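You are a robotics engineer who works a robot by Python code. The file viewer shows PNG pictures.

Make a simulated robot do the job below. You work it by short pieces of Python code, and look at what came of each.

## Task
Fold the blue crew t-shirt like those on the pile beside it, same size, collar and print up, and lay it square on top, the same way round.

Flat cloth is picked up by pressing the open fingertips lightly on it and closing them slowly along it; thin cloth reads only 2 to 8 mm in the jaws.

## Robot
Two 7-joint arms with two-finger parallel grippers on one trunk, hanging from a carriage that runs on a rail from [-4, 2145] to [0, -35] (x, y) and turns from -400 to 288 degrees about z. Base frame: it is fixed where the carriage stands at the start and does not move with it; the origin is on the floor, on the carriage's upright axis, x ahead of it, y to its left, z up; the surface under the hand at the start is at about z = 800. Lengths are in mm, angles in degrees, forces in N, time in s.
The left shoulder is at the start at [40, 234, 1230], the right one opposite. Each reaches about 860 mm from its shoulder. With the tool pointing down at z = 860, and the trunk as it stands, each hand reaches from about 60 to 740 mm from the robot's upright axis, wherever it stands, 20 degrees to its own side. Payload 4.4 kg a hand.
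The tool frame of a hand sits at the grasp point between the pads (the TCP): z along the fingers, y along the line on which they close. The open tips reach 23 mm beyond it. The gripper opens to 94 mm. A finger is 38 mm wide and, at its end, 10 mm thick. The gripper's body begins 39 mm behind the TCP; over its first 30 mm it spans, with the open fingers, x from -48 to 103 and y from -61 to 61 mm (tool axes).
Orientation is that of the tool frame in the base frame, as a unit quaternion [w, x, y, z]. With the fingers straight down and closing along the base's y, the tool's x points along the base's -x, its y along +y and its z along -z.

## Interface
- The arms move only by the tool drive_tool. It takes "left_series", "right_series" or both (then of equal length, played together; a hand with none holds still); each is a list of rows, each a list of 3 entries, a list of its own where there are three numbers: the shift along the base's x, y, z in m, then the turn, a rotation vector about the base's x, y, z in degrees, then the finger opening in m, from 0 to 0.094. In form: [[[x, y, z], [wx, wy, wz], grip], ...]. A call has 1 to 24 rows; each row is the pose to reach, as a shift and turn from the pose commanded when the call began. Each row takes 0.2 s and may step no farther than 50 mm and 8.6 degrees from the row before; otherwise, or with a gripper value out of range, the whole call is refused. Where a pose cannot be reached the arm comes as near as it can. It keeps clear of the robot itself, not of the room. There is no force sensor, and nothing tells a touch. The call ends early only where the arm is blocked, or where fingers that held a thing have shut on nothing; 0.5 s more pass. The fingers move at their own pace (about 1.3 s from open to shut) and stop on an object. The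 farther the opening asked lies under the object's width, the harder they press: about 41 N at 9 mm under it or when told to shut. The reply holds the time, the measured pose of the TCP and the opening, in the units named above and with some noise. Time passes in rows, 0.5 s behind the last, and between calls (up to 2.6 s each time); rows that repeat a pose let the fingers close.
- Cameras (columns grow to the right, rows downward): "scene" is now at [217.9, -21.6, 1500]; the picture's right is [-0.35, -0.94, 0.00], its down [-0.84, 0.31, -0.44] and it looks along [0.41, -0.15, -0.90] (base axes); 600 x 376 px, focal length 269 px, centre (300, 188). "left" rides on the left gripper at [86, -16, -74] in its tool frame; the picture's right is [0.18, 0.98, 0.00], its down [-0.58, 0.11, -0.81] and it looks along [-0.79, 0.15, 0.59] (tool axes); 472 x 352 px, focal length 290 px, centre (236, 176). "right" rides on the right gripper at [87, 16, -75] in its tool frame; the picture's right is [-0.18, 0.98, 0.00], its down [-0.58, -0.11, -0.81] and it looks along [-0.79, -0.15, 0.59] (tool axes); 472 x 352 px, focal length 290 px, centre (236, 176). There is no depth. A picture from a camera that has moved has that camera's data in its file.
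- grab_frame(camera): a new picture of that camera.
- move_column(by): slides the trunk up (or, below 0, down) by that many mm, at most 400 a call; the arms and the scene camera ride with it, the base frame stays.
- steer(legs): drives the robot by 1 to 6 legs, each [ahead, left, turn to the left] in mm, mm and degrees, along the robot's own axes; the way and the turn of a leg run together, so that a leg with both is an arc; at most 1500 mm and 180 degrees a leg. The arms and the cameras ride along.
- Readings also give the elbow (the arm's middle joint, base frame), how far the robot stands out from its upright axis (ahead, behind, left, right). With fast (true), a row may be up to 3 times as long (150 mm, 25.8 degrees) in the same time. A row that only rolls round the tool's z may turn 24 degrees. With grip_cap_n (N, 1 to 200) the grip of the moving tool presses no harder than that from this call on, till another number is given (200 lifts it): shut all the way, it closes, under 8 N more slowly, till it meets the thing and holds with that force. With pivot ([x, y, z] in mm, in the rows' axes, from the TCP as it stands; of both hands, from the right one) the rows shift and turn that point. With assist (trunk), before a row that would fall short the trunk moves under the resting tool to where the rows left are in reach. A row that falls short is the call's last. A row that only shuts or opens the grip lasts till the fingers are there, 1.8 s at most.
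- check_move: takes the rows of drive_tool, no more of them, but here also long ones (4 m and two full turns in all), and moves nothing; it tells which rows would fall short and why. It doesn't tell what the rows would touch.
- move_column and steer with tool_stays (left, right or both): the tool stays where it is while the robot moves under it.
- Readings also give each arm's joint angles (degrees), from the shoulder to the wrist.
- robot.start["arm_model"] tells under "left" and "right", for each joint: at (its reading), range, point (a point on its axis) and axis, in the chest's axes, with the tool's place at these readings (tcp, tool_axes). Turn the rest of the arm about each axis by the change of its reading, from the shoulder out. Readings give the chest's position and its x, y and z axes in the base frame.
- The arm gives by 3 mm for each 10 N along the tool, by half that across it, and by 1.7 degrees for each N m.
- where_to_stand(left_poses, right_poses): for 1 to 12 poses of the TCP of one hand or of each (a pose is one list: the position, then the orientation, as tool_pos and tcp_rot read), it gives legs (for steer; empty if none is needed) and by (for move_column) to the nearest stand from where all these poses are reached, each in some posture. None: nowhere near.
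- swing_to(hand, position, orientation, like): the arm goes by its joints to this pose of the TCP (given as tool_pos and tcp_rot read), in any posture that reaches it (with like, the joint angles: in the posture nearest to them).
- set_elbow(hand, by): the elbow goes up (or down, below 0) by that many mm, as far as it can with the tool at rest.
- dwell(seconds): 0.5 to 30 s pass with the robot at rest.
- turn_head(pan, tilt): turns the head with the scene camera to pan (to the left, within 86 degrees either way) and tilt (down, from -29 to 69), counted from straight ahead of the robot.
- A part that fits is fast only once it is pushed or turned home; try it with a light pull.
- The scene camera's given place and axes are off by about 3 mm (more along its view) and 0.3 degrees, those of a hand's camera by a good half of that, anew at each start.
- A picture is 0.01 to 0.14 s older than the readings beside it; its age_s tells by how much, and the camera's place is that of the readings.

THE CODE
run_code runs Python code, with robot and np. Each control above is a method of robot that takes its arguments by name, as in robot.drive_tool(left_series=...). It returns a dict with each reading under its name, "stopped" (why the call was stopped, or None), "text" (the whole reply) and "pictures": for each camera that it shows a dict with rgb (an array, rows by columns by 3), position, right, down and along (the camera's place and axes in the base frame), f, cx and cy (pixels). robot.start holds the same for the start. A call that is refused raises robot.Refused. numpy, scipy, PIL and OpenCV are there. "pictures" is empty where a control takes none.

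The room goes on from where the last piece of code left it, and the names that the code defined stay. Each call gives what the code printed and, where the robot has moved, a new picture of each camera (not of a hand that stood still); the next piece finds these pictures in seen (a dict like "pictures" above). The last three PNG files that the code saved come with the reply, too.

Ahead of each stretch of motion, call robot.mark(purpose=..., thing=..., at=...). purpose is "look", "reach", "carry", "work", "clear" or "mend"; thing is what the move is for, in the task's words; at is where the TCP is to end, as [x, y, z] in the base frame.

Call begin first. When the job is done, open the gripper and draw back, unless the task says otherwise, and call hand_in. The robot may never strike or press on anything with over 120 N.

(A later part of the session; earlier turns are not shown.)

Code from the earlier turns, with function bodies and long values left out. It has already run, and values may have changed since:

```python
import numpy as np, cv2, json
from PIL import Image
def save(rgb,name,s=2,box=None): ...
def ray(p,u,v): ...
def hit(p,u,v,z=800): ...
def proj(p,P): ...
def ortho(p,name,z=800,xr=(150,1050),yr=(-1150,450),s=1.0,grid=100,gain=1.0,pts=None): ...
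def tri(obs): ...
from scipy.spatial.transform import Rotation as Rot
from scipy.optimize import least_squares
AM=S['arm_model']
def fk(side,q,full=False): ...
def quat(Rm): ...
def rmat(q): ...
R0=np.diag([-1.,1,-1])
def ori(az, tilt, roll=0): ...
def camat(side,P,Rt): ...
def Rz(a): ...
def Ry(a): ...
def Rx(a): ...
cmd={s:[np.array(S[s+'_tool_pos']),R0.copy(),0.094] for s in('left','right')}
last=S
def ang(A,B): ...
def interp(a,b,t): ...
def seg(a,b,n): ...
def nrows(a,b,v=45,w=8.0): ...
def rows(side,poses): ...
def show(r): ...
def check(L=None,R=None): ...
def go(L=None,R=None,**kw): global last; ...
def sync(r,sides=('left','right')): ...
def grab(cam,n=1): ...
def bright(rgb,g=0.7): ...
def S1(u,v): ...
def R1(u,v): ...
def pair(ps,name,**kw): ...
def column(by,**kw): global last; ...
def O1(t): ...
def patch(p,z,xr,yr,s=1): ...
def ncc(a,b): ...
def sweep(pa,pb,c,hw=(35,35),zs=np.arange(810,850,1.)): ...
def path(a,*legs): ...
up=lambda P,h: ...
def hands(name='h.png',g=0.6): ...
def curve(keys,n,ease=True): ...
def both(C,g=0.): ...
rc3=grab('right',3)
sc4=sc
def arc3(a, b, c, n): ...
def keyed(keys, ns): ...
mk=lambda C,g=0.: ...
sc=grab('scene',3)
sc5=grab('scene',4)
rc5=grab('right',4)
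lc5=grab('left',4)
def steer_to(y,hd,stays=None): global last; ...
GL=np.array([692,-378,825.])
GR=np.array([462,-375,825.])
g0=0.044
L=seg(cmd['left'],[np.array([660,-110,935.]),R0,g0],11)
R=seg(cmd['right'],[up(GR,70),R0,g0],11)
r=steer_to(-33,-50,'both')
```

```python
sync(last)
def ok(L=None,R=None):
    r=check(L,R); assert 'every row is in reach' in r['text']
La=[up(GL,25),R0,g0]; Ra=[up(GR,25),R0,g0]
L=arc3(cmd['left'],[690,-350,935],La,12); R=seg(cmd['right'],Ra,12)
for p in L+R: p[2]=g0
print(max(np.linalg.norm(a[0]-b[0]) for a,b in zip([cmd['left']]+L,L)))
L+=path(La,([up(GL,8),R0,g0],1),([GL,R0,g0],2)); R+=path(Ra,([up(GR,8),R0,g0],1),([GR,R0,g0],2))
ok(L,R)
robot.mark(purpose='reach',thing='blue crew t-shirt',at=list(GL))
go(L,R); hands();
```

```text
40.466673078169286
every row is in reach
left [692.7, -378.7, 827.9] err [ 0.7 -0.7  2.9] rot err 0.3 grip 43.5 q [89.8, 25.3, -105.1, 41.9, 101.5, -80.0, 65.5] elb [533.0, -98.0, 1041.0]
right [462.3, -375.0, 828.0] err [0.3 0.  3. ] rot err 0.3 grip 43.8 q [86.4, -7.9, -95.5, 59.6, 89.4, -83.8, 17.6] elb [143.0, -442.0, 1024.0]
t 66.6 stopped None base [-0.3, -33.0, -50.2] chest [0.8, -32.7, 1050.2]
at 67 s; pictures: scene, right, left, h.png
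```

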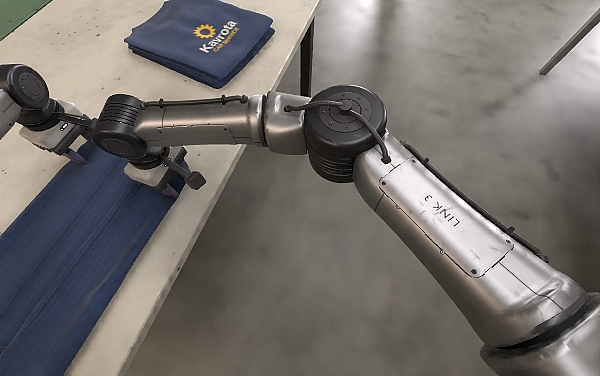

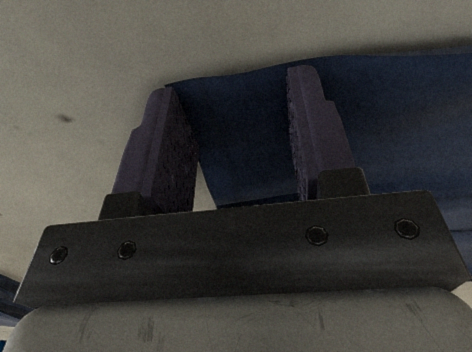

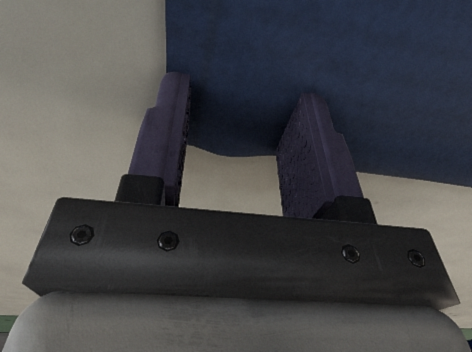

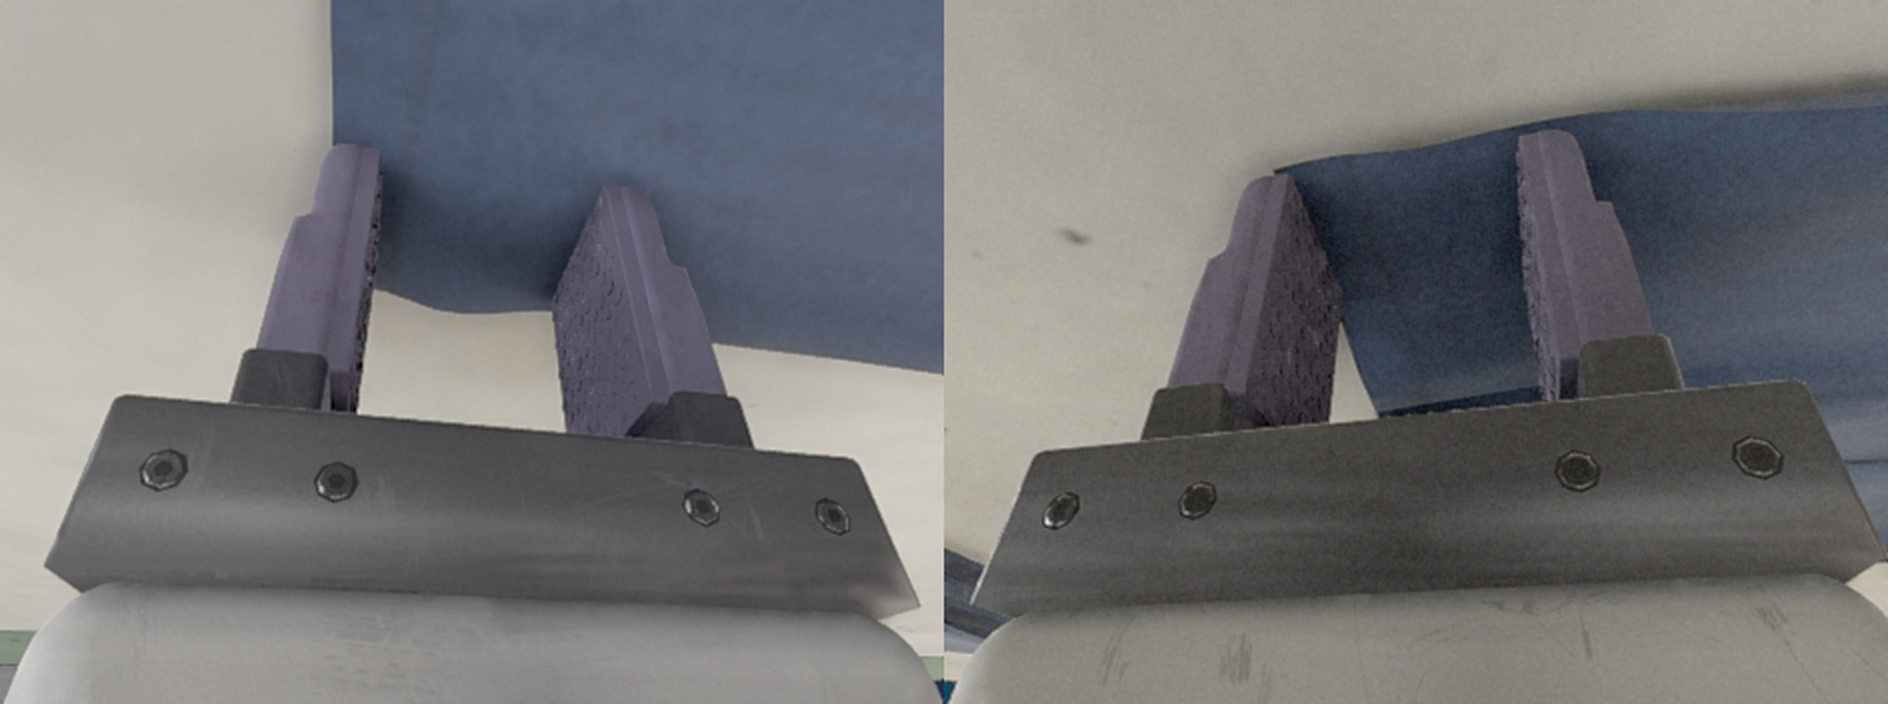

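```python
robot.mark(purpose='work',thing='blue crew t-shirt',at=list(GL))
L=path(cmd['left'],([GL,R0,0.0],5)); R=path(cmd['right'],([GR,R0,0.0],5))
go(L,R); hands()
sc=grab('scene',3); ortho(sc,'o.png',z=803,xr=(340,800),yr=(-520,380),s=1.5,grid=50,gain=1.4)
def O2(t): return Rx(t)@R0   # closing along y; t>0: fingers point toward +y
for yy,zz,t in ((-270,1040,20),(-250,1065,25),(-230,1085,30),(-200,1100,35)):
    print(yy,zz,t)
    check(seg(cmd['left'],[np.array([693,yy-2,zz]),O2(t),0],3),seg(cmd['right'],[np.array([462,yy,zz]),O2(t),0],3))
```

```text
left [692.8, -379.2, 828.6] err [ 0.8 -1.2  3.6] rot err 0.5 grip 7.4 q [89.9, 25.6, -104.9, 42.5, 101.2, -79.7, 65.8] elb [534.0, -97.0, 1041.0]
right [463.1, -375.3, 828.8] err [ 1.1 -0.3  3.8] rot err 0.5 grip 6.7 q [86.4, -7.8, -95.2, 59.5, 89.4, -83.8, 17.1] elb [143.0, -442.0, 1024.0]
t 69.9 stopped None base [-0.3, -33.0, -50.2] chest [1.2, -32.8, 1050.0]
-270 1040 20
every row is in reach
-250 1065 25
every row is in reach
-230 1085 30
every row is in reach
-200 1100 35
every row is in reach
at 70 s; pictures: scene, right, left, h.png, o.png
```

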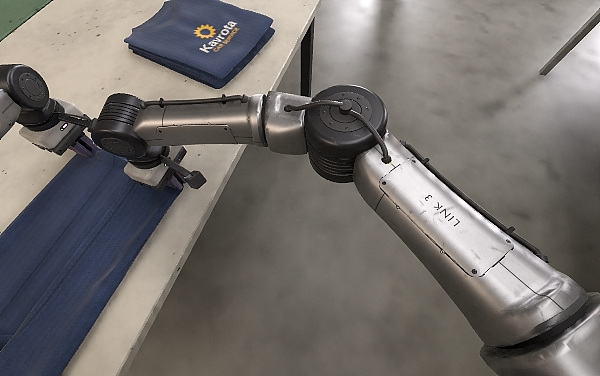

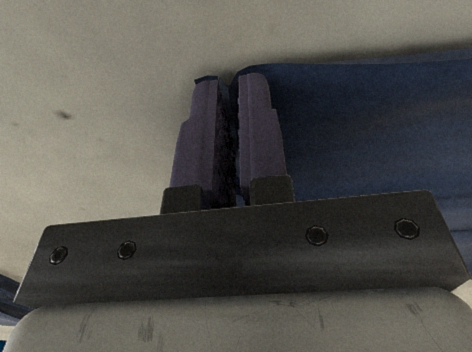

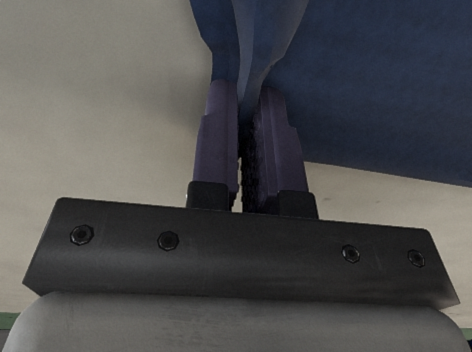

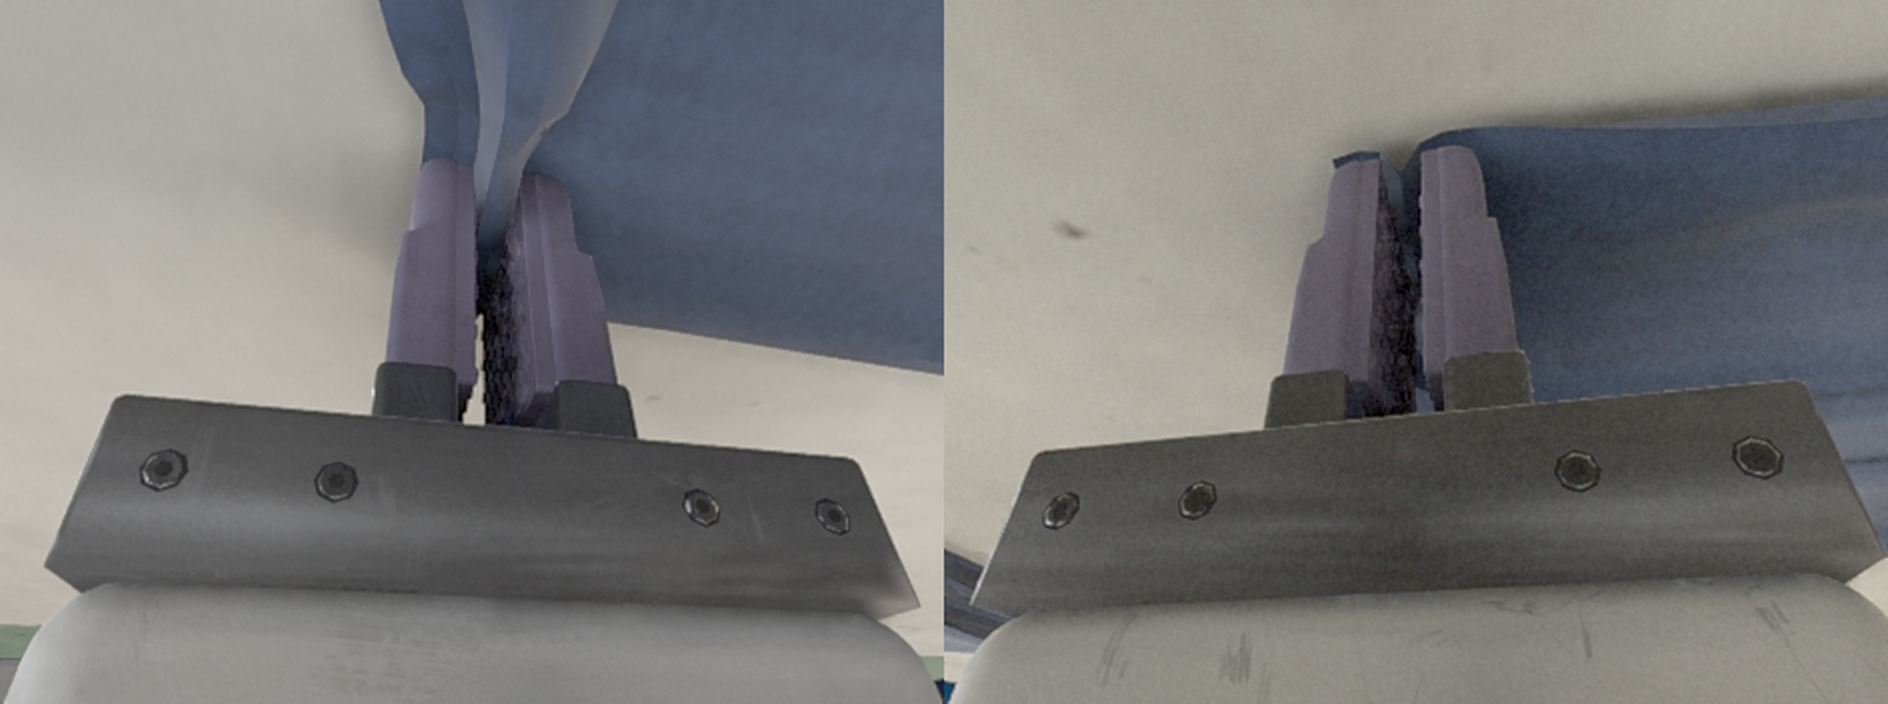

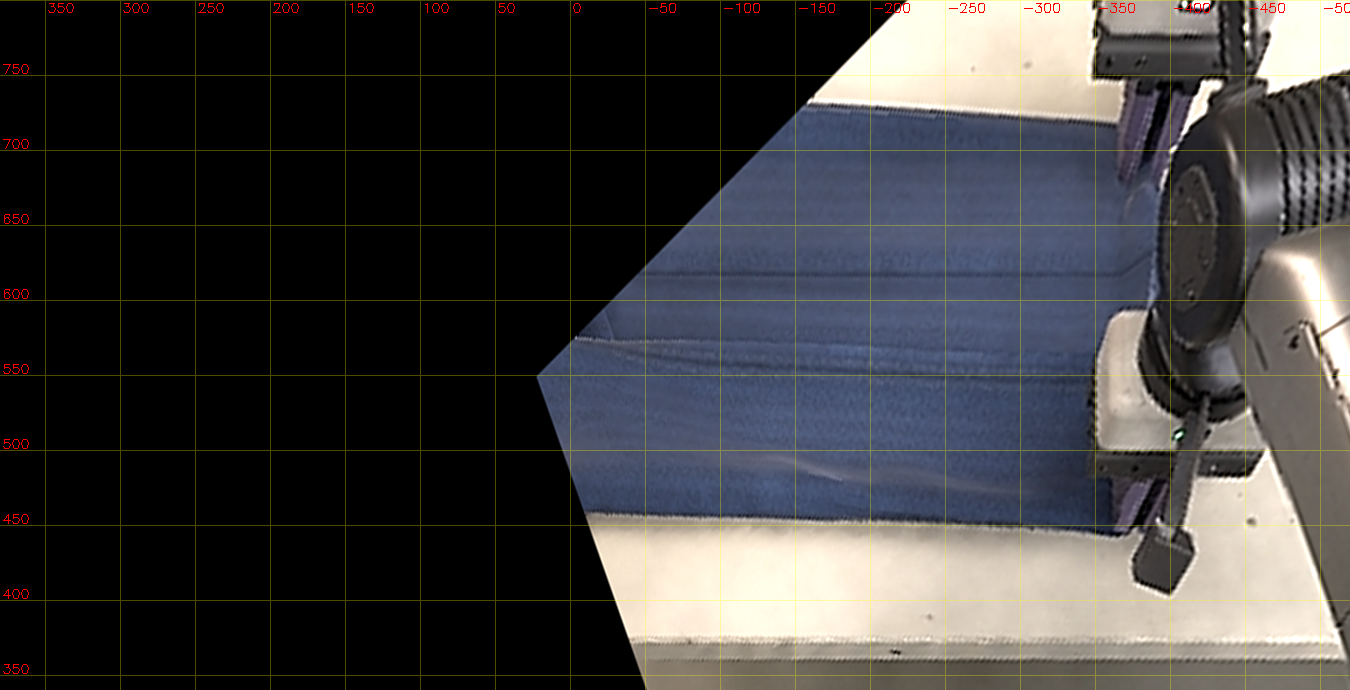

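```python
def ik(side,P,Rt,stand,q0=None,margin=3):
    y,hd,zc=stand; M=Rz(-hd); Pl=M@(np.array(P,float)-[0,y,zc]); Rl=M@Rt
    rg=np.array(AM[side]['range']); lo=rg[:,0]+margin; hi=rg[:,1]-margin; lo[3]=max(lo[3],10)
    q0=np.clip(np.array(q0 if q0 is not None else last[side+'_joint angles'],float),lo+.01,hi-.01)
    def f(q):
        p,r=fk(side,q); return np.r_[p-Pl,3*Rot.from_matrix(r@Rl.T).as_rotvec(degrees=True),0.01*(q-q0)]
    s=least_squares(f,q0,bounds=(lo,hi),max_nfev=40); return np.linalg.norm(s.fun[:6]),s.x
def tipP(x,y,h,Rt): return np.array([x,y,802.+h])-23*Rt[:,2]
for ym in (40,80):
  hm=min(245,np.sqrt(284**2-(ym+87)**2)-5)
  for lean in (15,):
    print('mid',ym,hm,lean)
    for hd in (-35,-25,-15,-5):
        row=[]
        for yb in (120,170,220,270,320):
            st=(yb,hd,1050); e=0
            for side,x in(('left',697),('right',467)):
                for (yy,h,t) in((ym,hm,lean),(192,18,-20)):
                    e=max(e,ik(side,tipP(x,yy,h,O2(t)),O2(t),st)[0])
            row.append(round(e))
        print(hd,row)
for t in (10,15,20):
    print(t,[round(ik(s,tipP(x,-215,225,O2(t)),O2(t),(-33,-50.2,1050),margin=1)[0]) for s,x in(('left',695),('right',464))])
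```

```text
mid 40 245 15
-35 [98, 66, 35, 9, 33]
-25 [52, 18, 17, 39, 63]
-15 [7, 26, 46, 68, 92]
-5 [36, 55, 77, 101, 127]
mid 80 224.71068760508294 15
-35 [98, 66, 35, 4, 10]
-25 [52, 18, 0, 18, 40]
-15 [3, 7, 26, 47, 70]
-5 [19, 36, 56, 78, 103]
10 [0, 0]
15 [0, 0]
20 [0, 0]
at 70 s; pictures: none, as the robot has not moved
```

```python
ns=[2,2,2,2]
C=keyed([(-375,2,0),(-362,40,3),(-322,108,8),(-268,172,12),(-215,225,15)],ns)
L=[[tipP(693+2*i/7,y-3,h,O2(t)),O2(t),0.] for i,(y,h,t) in enumerate(C)]
R=[[tipP(462+2*i/7,y,h,O2(t)),O2(t),0.] for i,(y,h,t) in enumerate(C)]
ok(L,R)
robot.mark(purpose='work',thing='blue crew t-shirt',at=[700,200,845])
go(L,R)
assert 1.5<last['left_grip_width']<12 and 1.5<last['right_grip_width']<12 and not last['stopped']
steer_to(262,-50.2)
hands();
```

```text
every row is in reach
left [694.7, -224.4, 1049.4] err [-0.3 -0.4  0.2] rot err 0.2 grip 7.0 q [116.1, 42.5, -112.0, 65.4, 103.5, -108.8, 69.2] elb [557.0, 27.0, 1170.0]
right [465.0, -220.8, 1049.1] err [ 1.   0.2 -0.1] rot err 0.1 grip 5.6 q [101.6, -17.3, -77.3, 59.1, 108.3, -96.1, 30.3] elb [172.0, -384.0, 1127.0]
t 73.2 stopped None base [-0.3, -33.0, -50.2] chest [0.2, -32.2, 1050.1]
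left [694.0, 72.4, 1048.9] err [-5.7 -5.7 -0.3] rot err 0.2 grip 7.0 q [116.1, 42.6, -112.0, 65.5, 103.4, -108.8, 69.2] elb [556.0, 323.0, 1170.0]
right [464.5, 75.7, 1049.0] err [-4.2 -3.8 -0.2] rot err 0.2 grip 5.1 q [101.7, -17.5, -77.3, 59.0, 108.3, -96.1, 30.3] elb [172.0, -89.0, 1127.0]
t 75.7 stopped None base [3.1, 264.2, -49.8] chest [-1.0, 262.5, 1050.1]
at 76 s; pictures: scene, right, left, h.png
```

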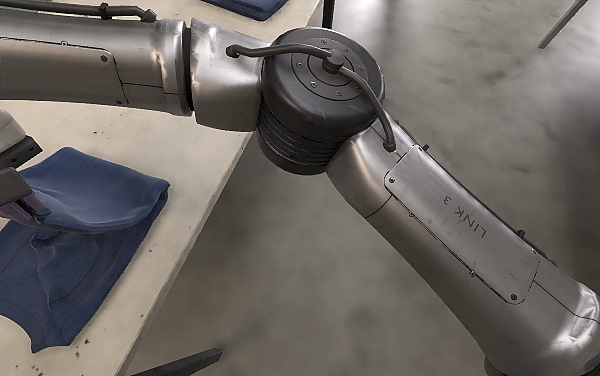

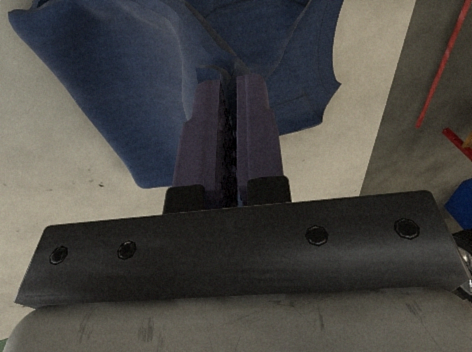

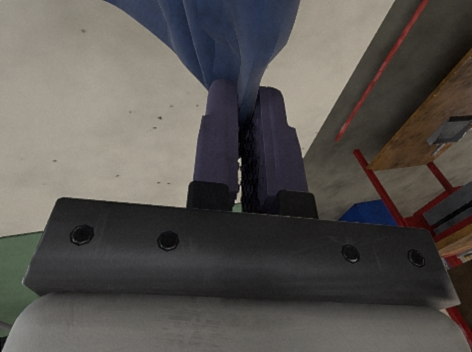

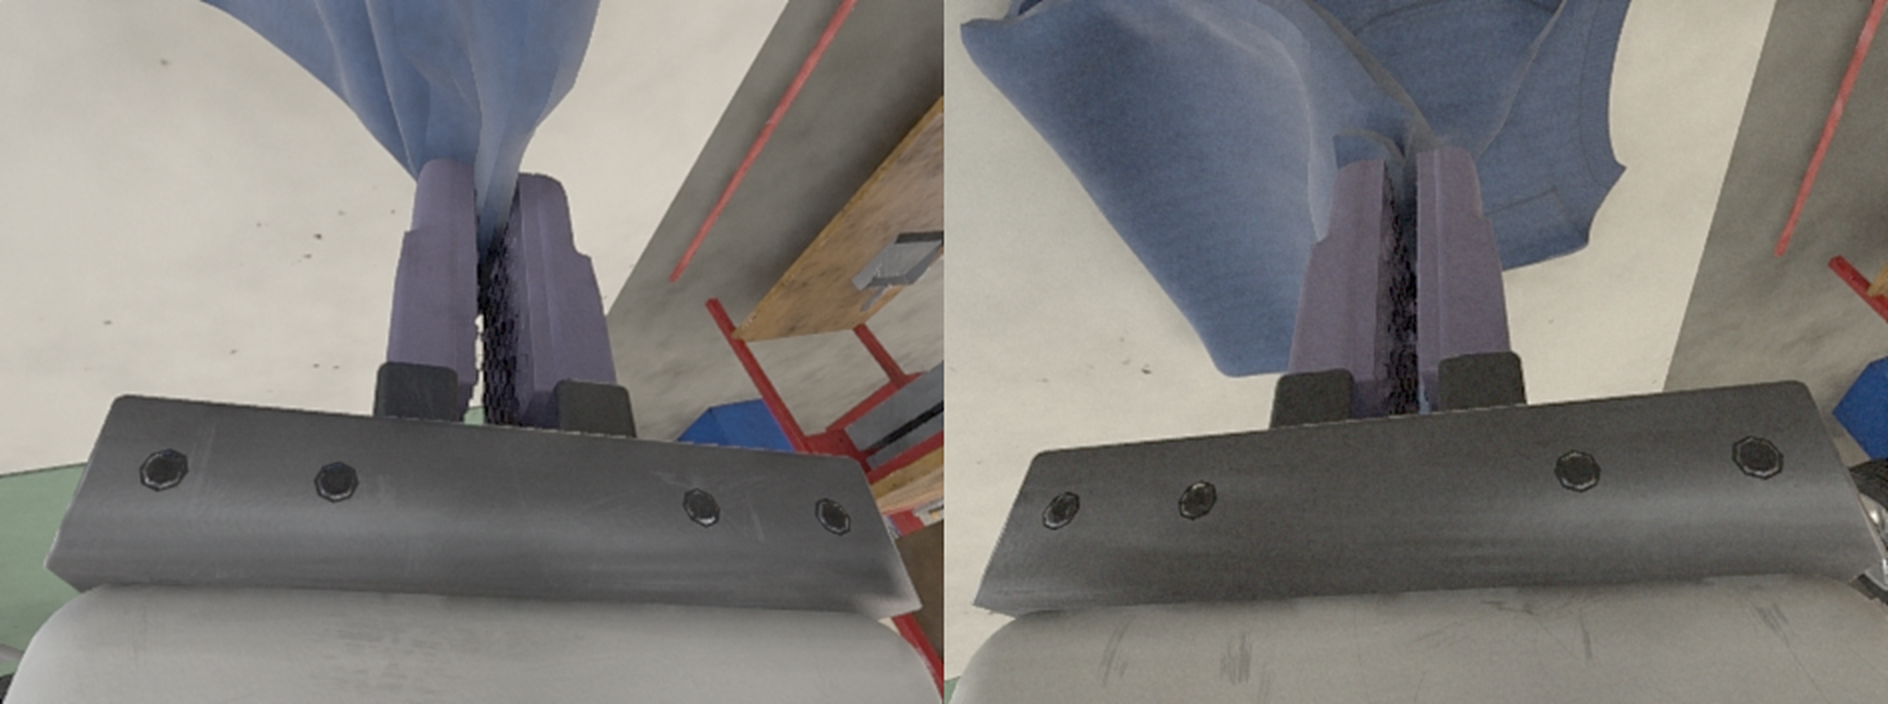

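```python
def stand(r=None):
    r=r or last; c=r['chest position']; a=r['chest axes'][0]
    return c[0],c[1],np.degrees(np.arctan2(a[1],a[0])),c[2]
def steer_to(y,hd,stays=None):
    global last
    x0,y0,h0,_=stand()
    dh=hd-h0; D=np.array([-4*(y-y0)/2180,y-y0,0])
    k=1.0 if abs(dh)<1e-3 else np.sinc(np.radians(dh)/2/np.pi)
    a=Rz(-(h0+dh/2))@D/k
    kw={'tool_stays':stays} if stays else {}
    r=robot.steer(legs=[[float(a[0]),float(a[1]),float(dh)]],**kw); last=r
    x1,y1,h1,_=stand()
    for s in('left','right'):
        if stays in (s,'both'): continue
        M=Rz(h1-h0); cmd[s][0]=M@(cmd[s][0]-[x0,y0,0])+[x1,y1,0]; cmd[s][1]=M@cmd[s][1]
    show(r); print('stand',np.round(stand(),1))
    if r['stopped']: print(r['text'])
    sync(r)
    return r
sync(last)
sc6=grab('scene',3); rc6=grab('right',3)
steer_to(222,-25,'both')
sc=grab('scene',3)
def pair(ps,name,**kw):
    ims=[]
    for p in ps:
        ortho(p,'/tmp/_t.jpg',**kw); ims.append(np.array(Image.open('/tmp/_t.jpg')))
    Image.fromarray(np.hstack(ims)).save(name)
pair([sc,rc6],'o.png',z=804,xr=(340,800),yr=(-160,380),s=1.7,grid=50,gain=1.4)
```

```text
left [694.1, 72.3, 1049.0] err [ 0.1 -0.1  0.1] rot err 0.3 grip 7.0 q [106.3, 1.5, -106.4, 24.7, 100.2, -109.2, 45.2] elb [455.0, 246.0, 1147.0]
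right [464.6, 75.1, 1049.1] err [ 0.1 -0.6  0.1] rot err 0.1 grip 4.3 q [99.6, 11.0, -77.7, 87.1, 107.9, -92.3, 54.5] elb [252.0, -200.0, 1120.0]
t 83.4 stopped None base [-0.4, 222.8, -25.3] chest [-0.4, 221.5, 1050.9]
stand [-4.0000e-01  2.2150e+02 -2.5000e+01  1.0509e+03]
at 84 s; pictures: scene, o.png
```

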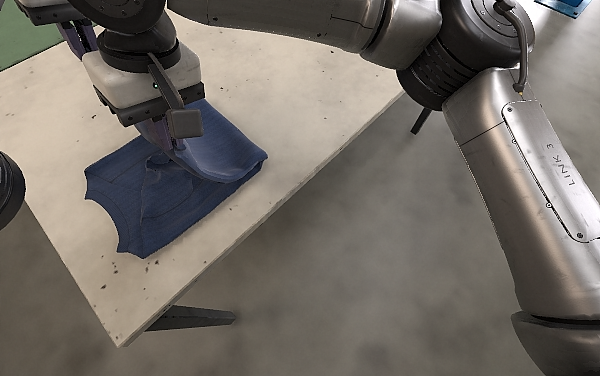

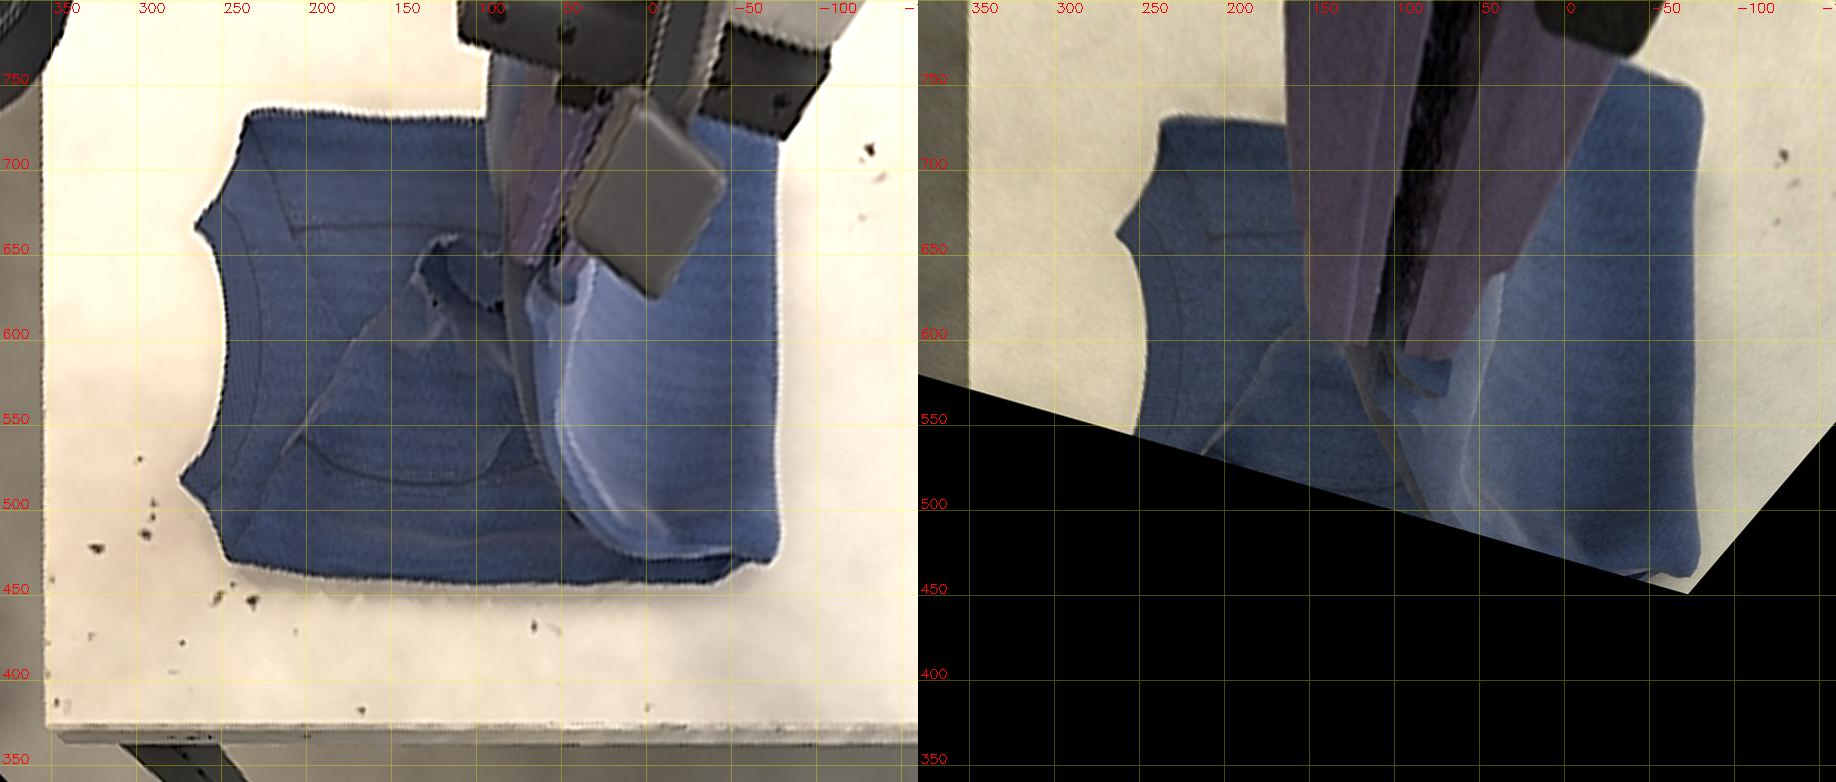

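```python
ns=[2,2,2,2]
C=keyed([(79,225,15,0),(117,178,8,0.3),(152,122,-2,0.6),(180,62,-12,0.9),(191,19,-20,1)],ns)
L=[[tipP(694+13*s,y-3,h,O2(t)),O2(t),0.] for y,h,t,s in C]
R=[[tipP(464.5+13.5*s,y+3*s,h,O2(t)),O2(t),0.] for y,h,t,s in C]
ok(L,R)
robot.mark(purpose='work',thing='blue crew t-shirt',at=list(L[-1][0]))
go(L,R); a,b=hands()
sc=grab('scene',3); ortho(sc,'o.png',z=808,xr=(340,800),yr=(-160,380),s=2,grid=50,gain=1.4);
```

```text
every row is in reach
left [707.5, 196.0, 842.9] err [0.5 0.1 0.3] rot err 0.3 grip 6.9 q [88.5, 42.7, -96.7, 73.8, 103.0, -66.2, 52.7] elb [501.0, 501.0, 1038.0]
right [478.0, 201.8, 843.8] err [ 0.  -0.1  1.2] rot err 0.2 grip 4.0 q [93.3, -19.0, -103.2, 71.7, 89.0, -95.7, 65.0] elb [313.0, -17.0, 1062.0]
t 88.7 stopped None base [-0.4, 222.8, -25.3] chest [-0.0, 221.3, 1049.5]
at 89 s; pictures: scene, right, left, h.png, o.png
```

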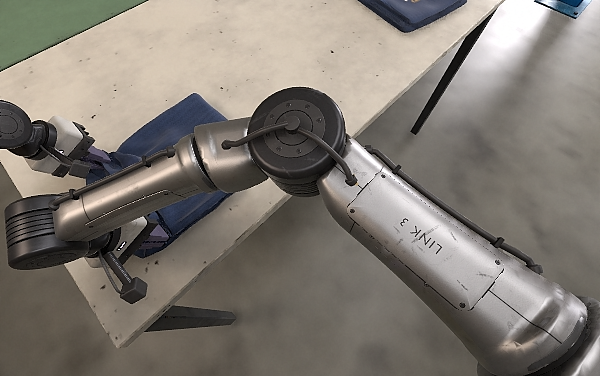

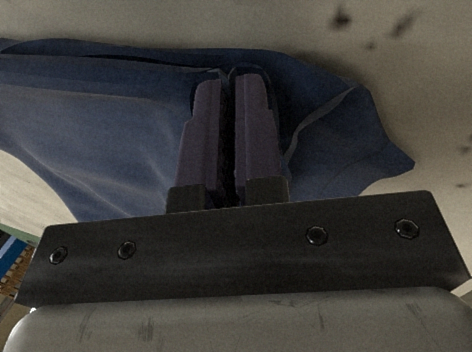

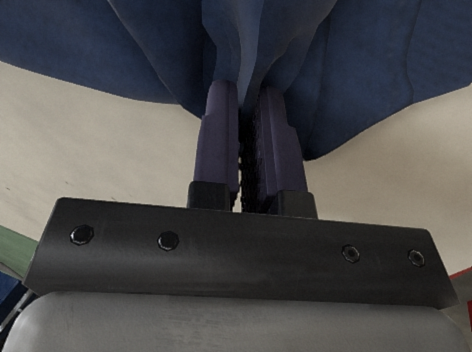

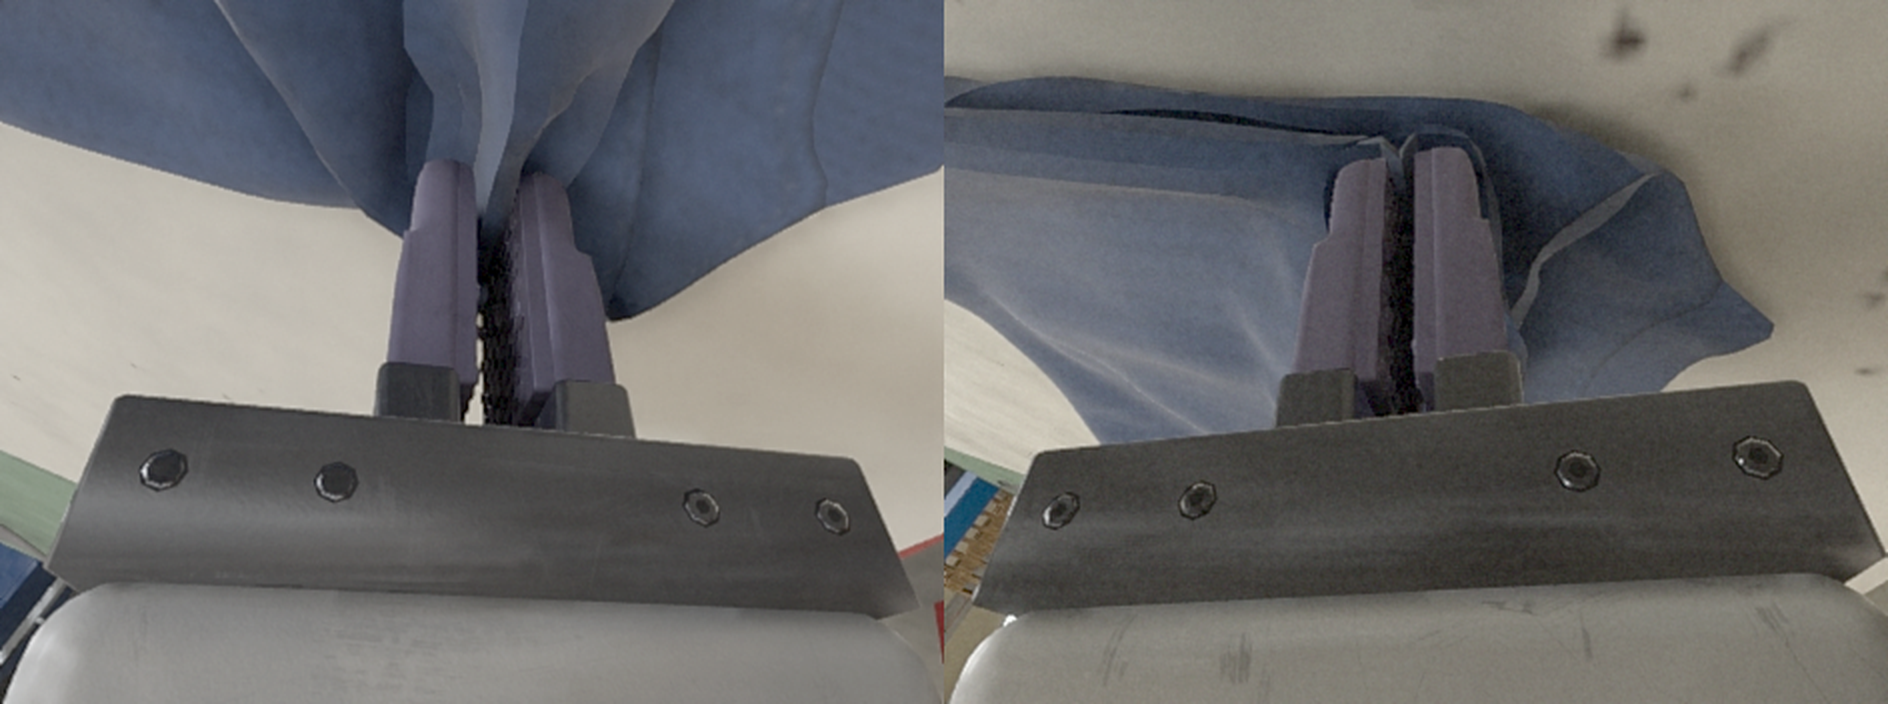

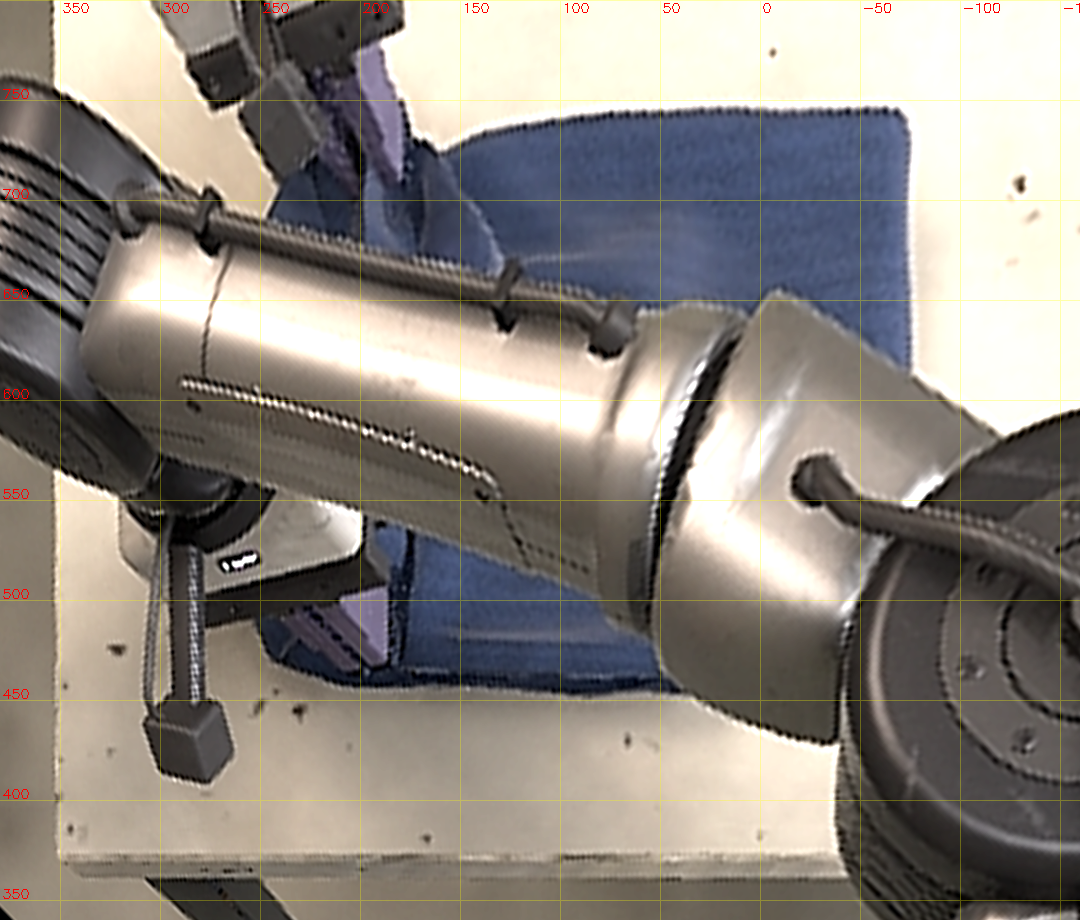

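```python
sc7=grab('scene',4); rc7=grab('right',4); lc7=grab('left',4)
save(bright(sc7['rgb'],0.6),'s.png',6,(60,80,290,280))
save(bright(rc7['rgb'],0.55),'r.png',4,(0,0,440,230))
save(bright(lc7['rgb'],0.55),'l.png',4,(0,0,440,230))
for z in (810,820,830): print(z,hit(sc7,195,92,z).round(),hit(sc7,225,118,z).round())
```

```text
810 [744. -73. 810.] [623. -74. 810.]
820 [733. -69. 820.] [614. -70. 820.]
830 [722. -66. 830.] [606. -66. 830.]
at 89 s; pictures: s.png, r.png, l.png
```

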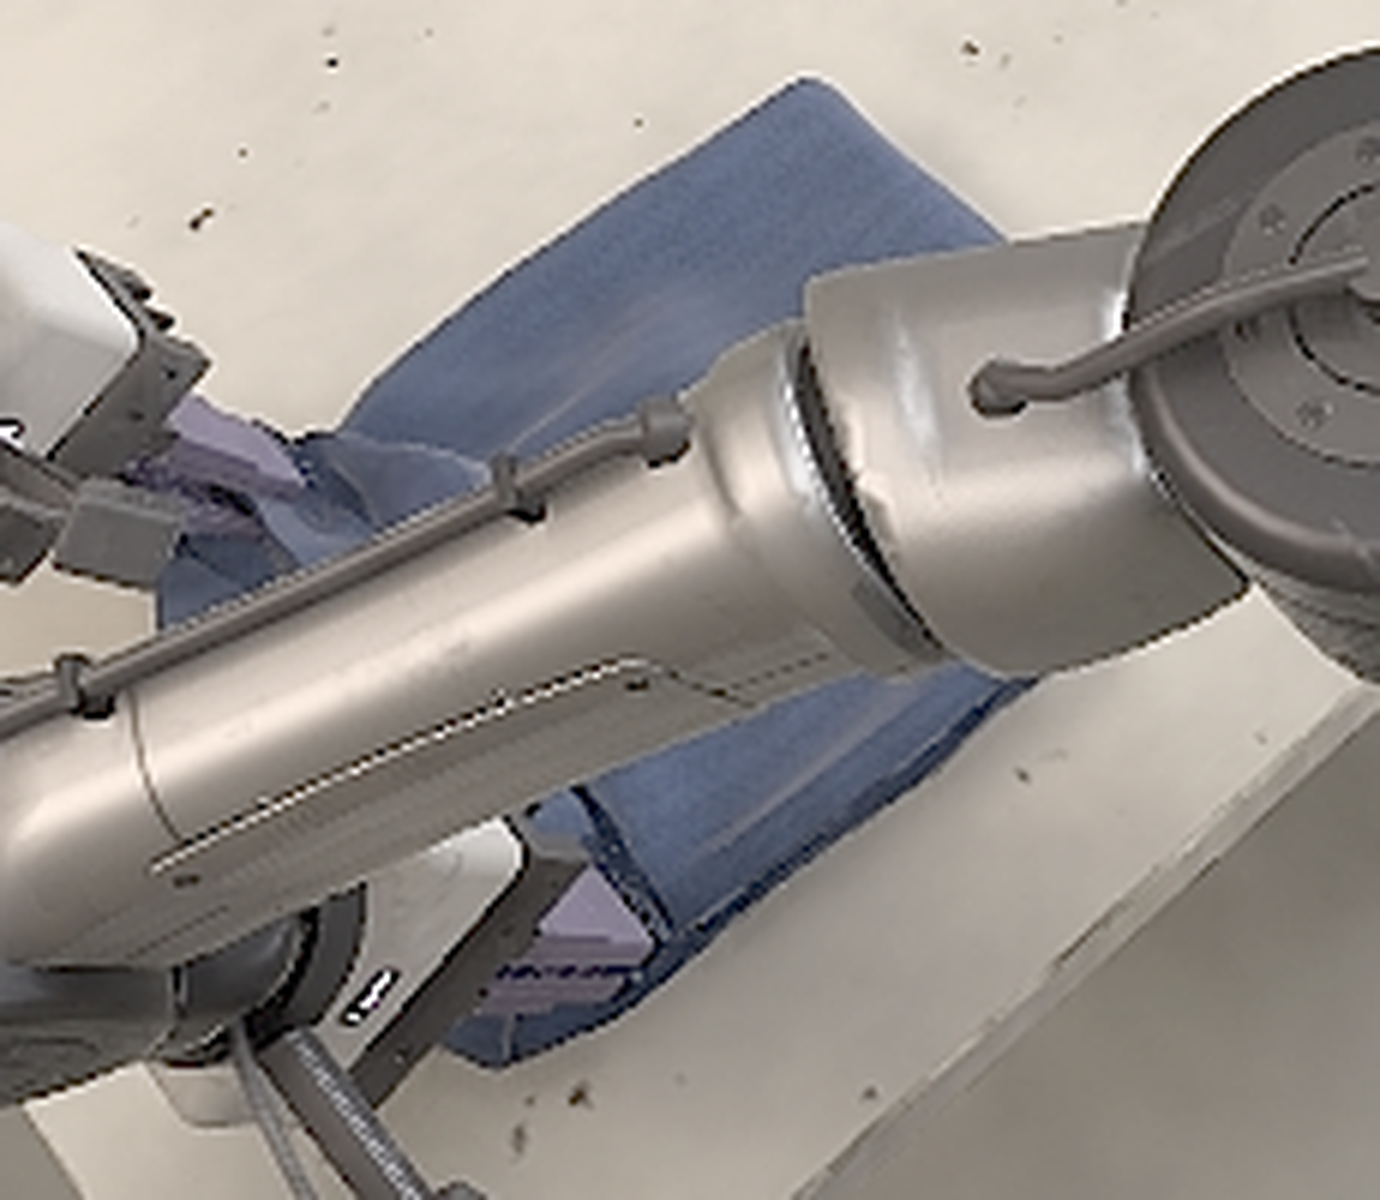

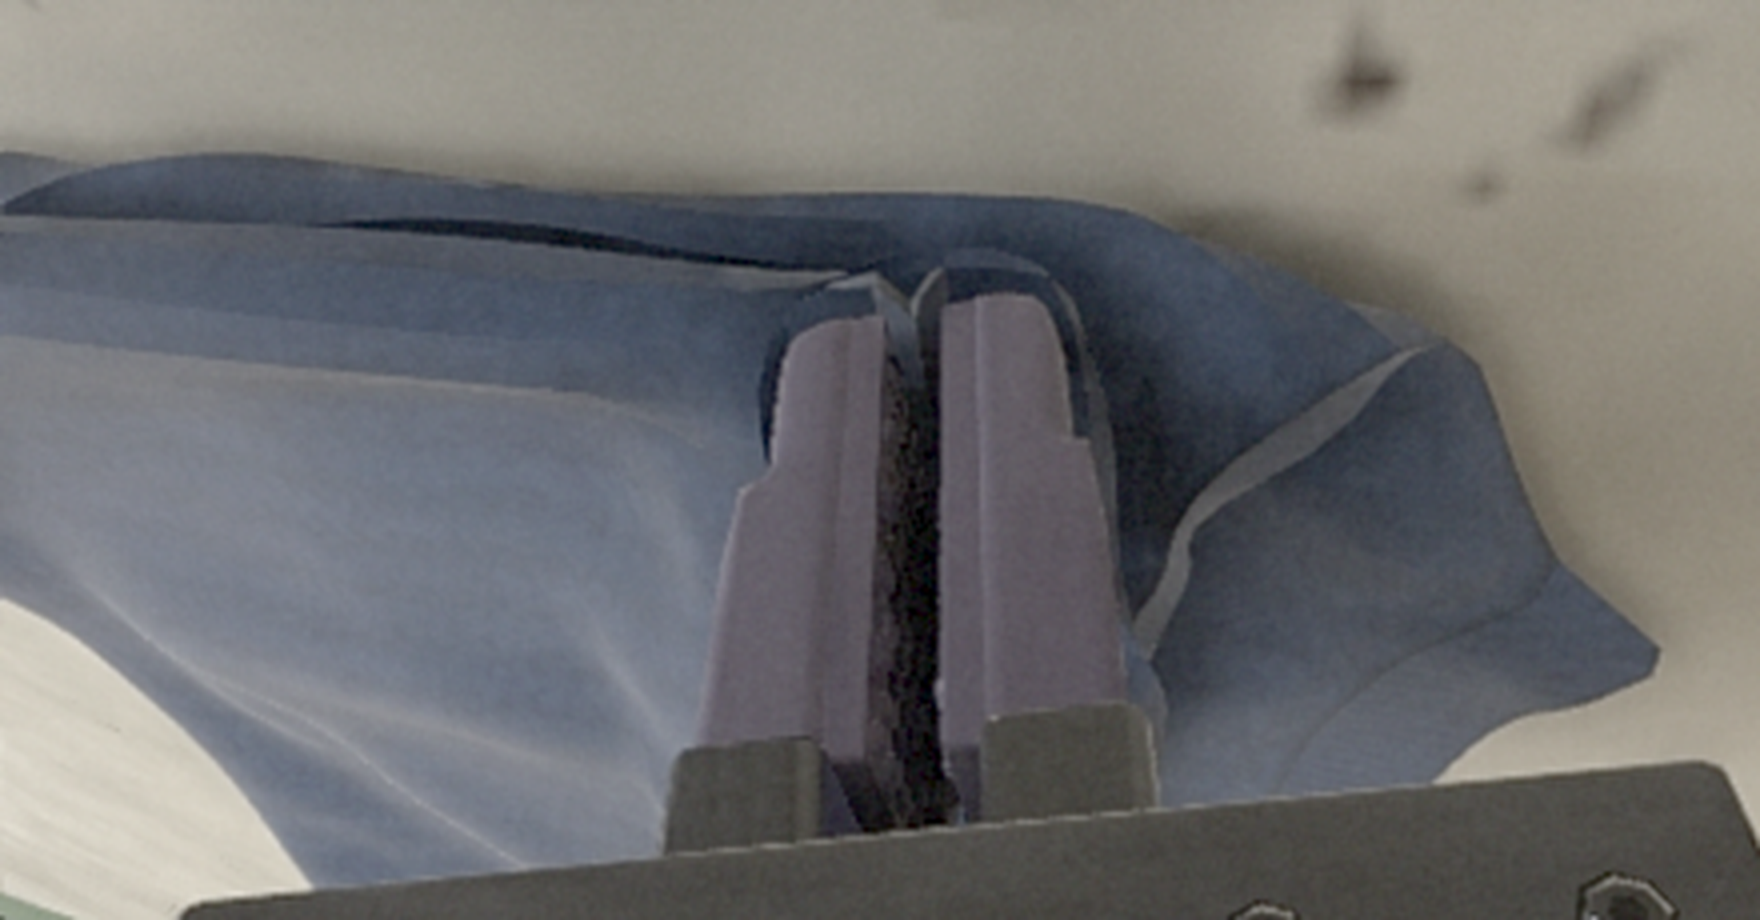

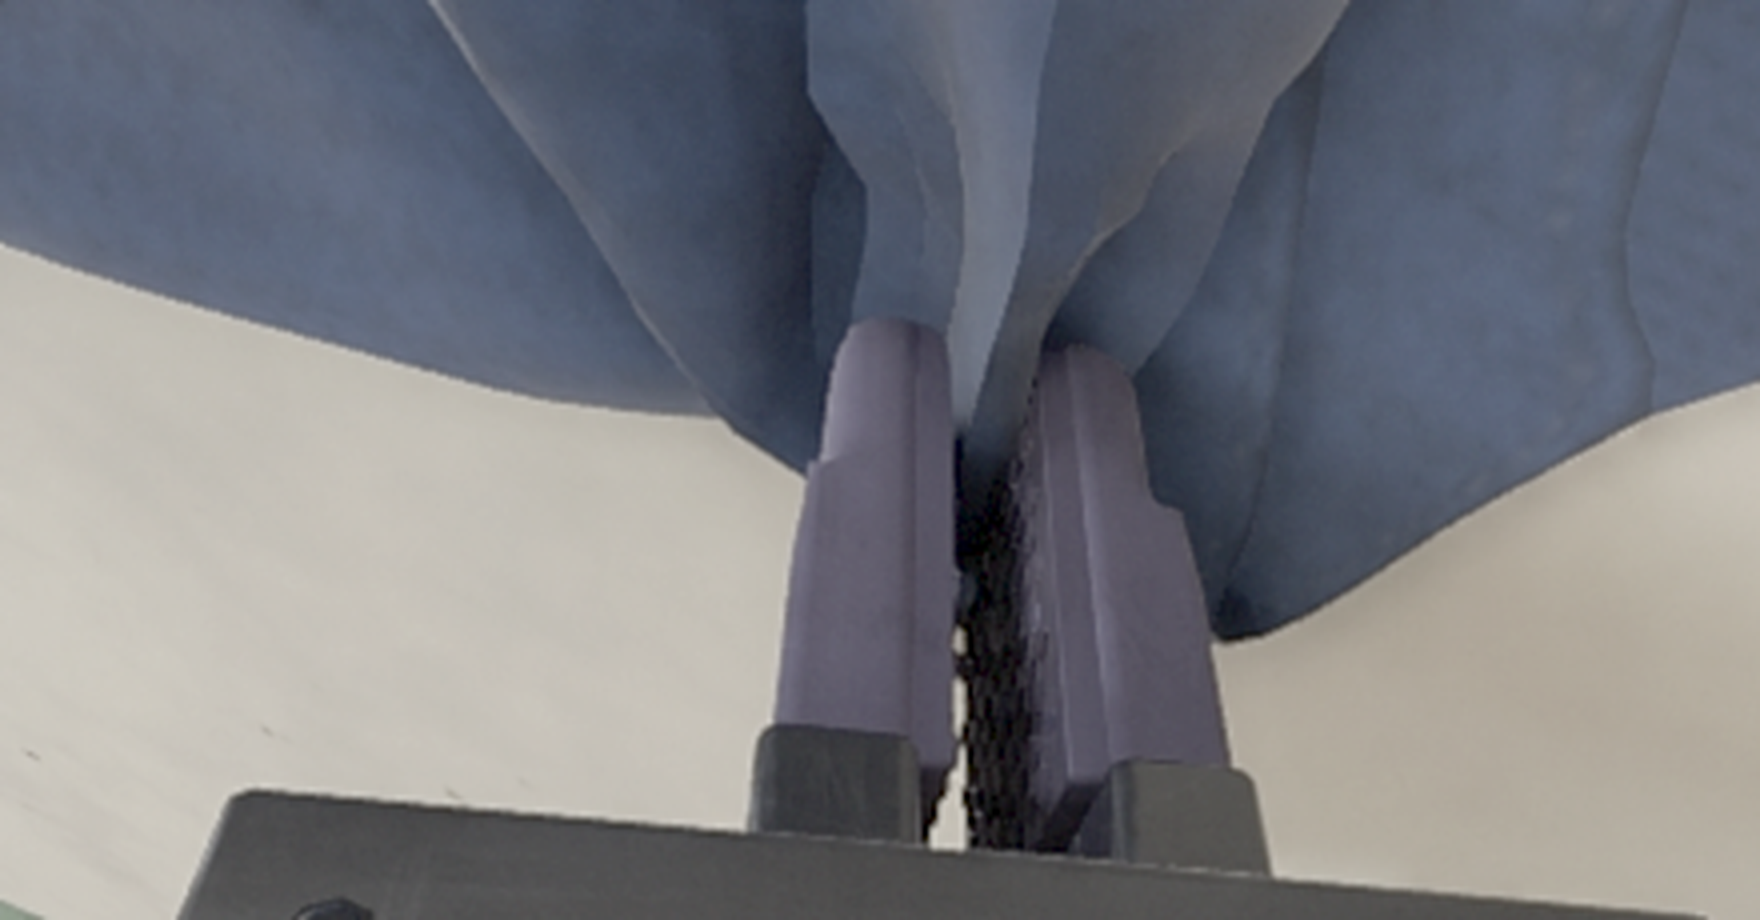

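```python
save(bright(sc4['rgb'],0.6),'s.png',10,(435,0,600,110))
print('L tip',tri([S1(283,185),(sc4,1375/3,36/3)]))
print('R tip',tri([S1(645,115),(sc4,1510/3,13/3),R1(1237,595)]))
print('R shoulder',tri([S1(862,127),(sc4,1600/3,14/3),R1(1115,708)]))
print('L shoulder',tri([S1(188,235),(sc4,1350/3,47/3)]))
print('gear',tri([S1(773,545),(sc4,1571/3,149/3),R1(673,518),(rc3,146,146.5)]))
```

```text
L tip (array([ 830.90132481, -765.30937748,  820.33909566]), [array([-0.6, -0.2]), array([0.8, 0.2])])
R tip (array([ 817.63767535, -916.9013573 ,  817.15181369]), [array([-0. , -0.1]), array([-0.9,  0.9]), array([-0.1,  1.3])])
R shoulder (array([ 778.49916093, -985.39389816,  822.57946929]), [array([ 1.3, -0.2]), array([-3. ,  1.2]), array([-0.4,  1.4])])
L shoulder (array([ 798.96990454, -697.74711046,  842.76880971]), [array([0.1, 0. ]), array([-0.1, -0.1])])
gear (array([ 609.66296257, -797.93179456,  833.86275164]), [array([-1.8,  2. ]), array([-2.4,  2.4]), array([-5.1, -0.8]), array([8.6, 1.1])])
at 89 s; pictures: s.png
```

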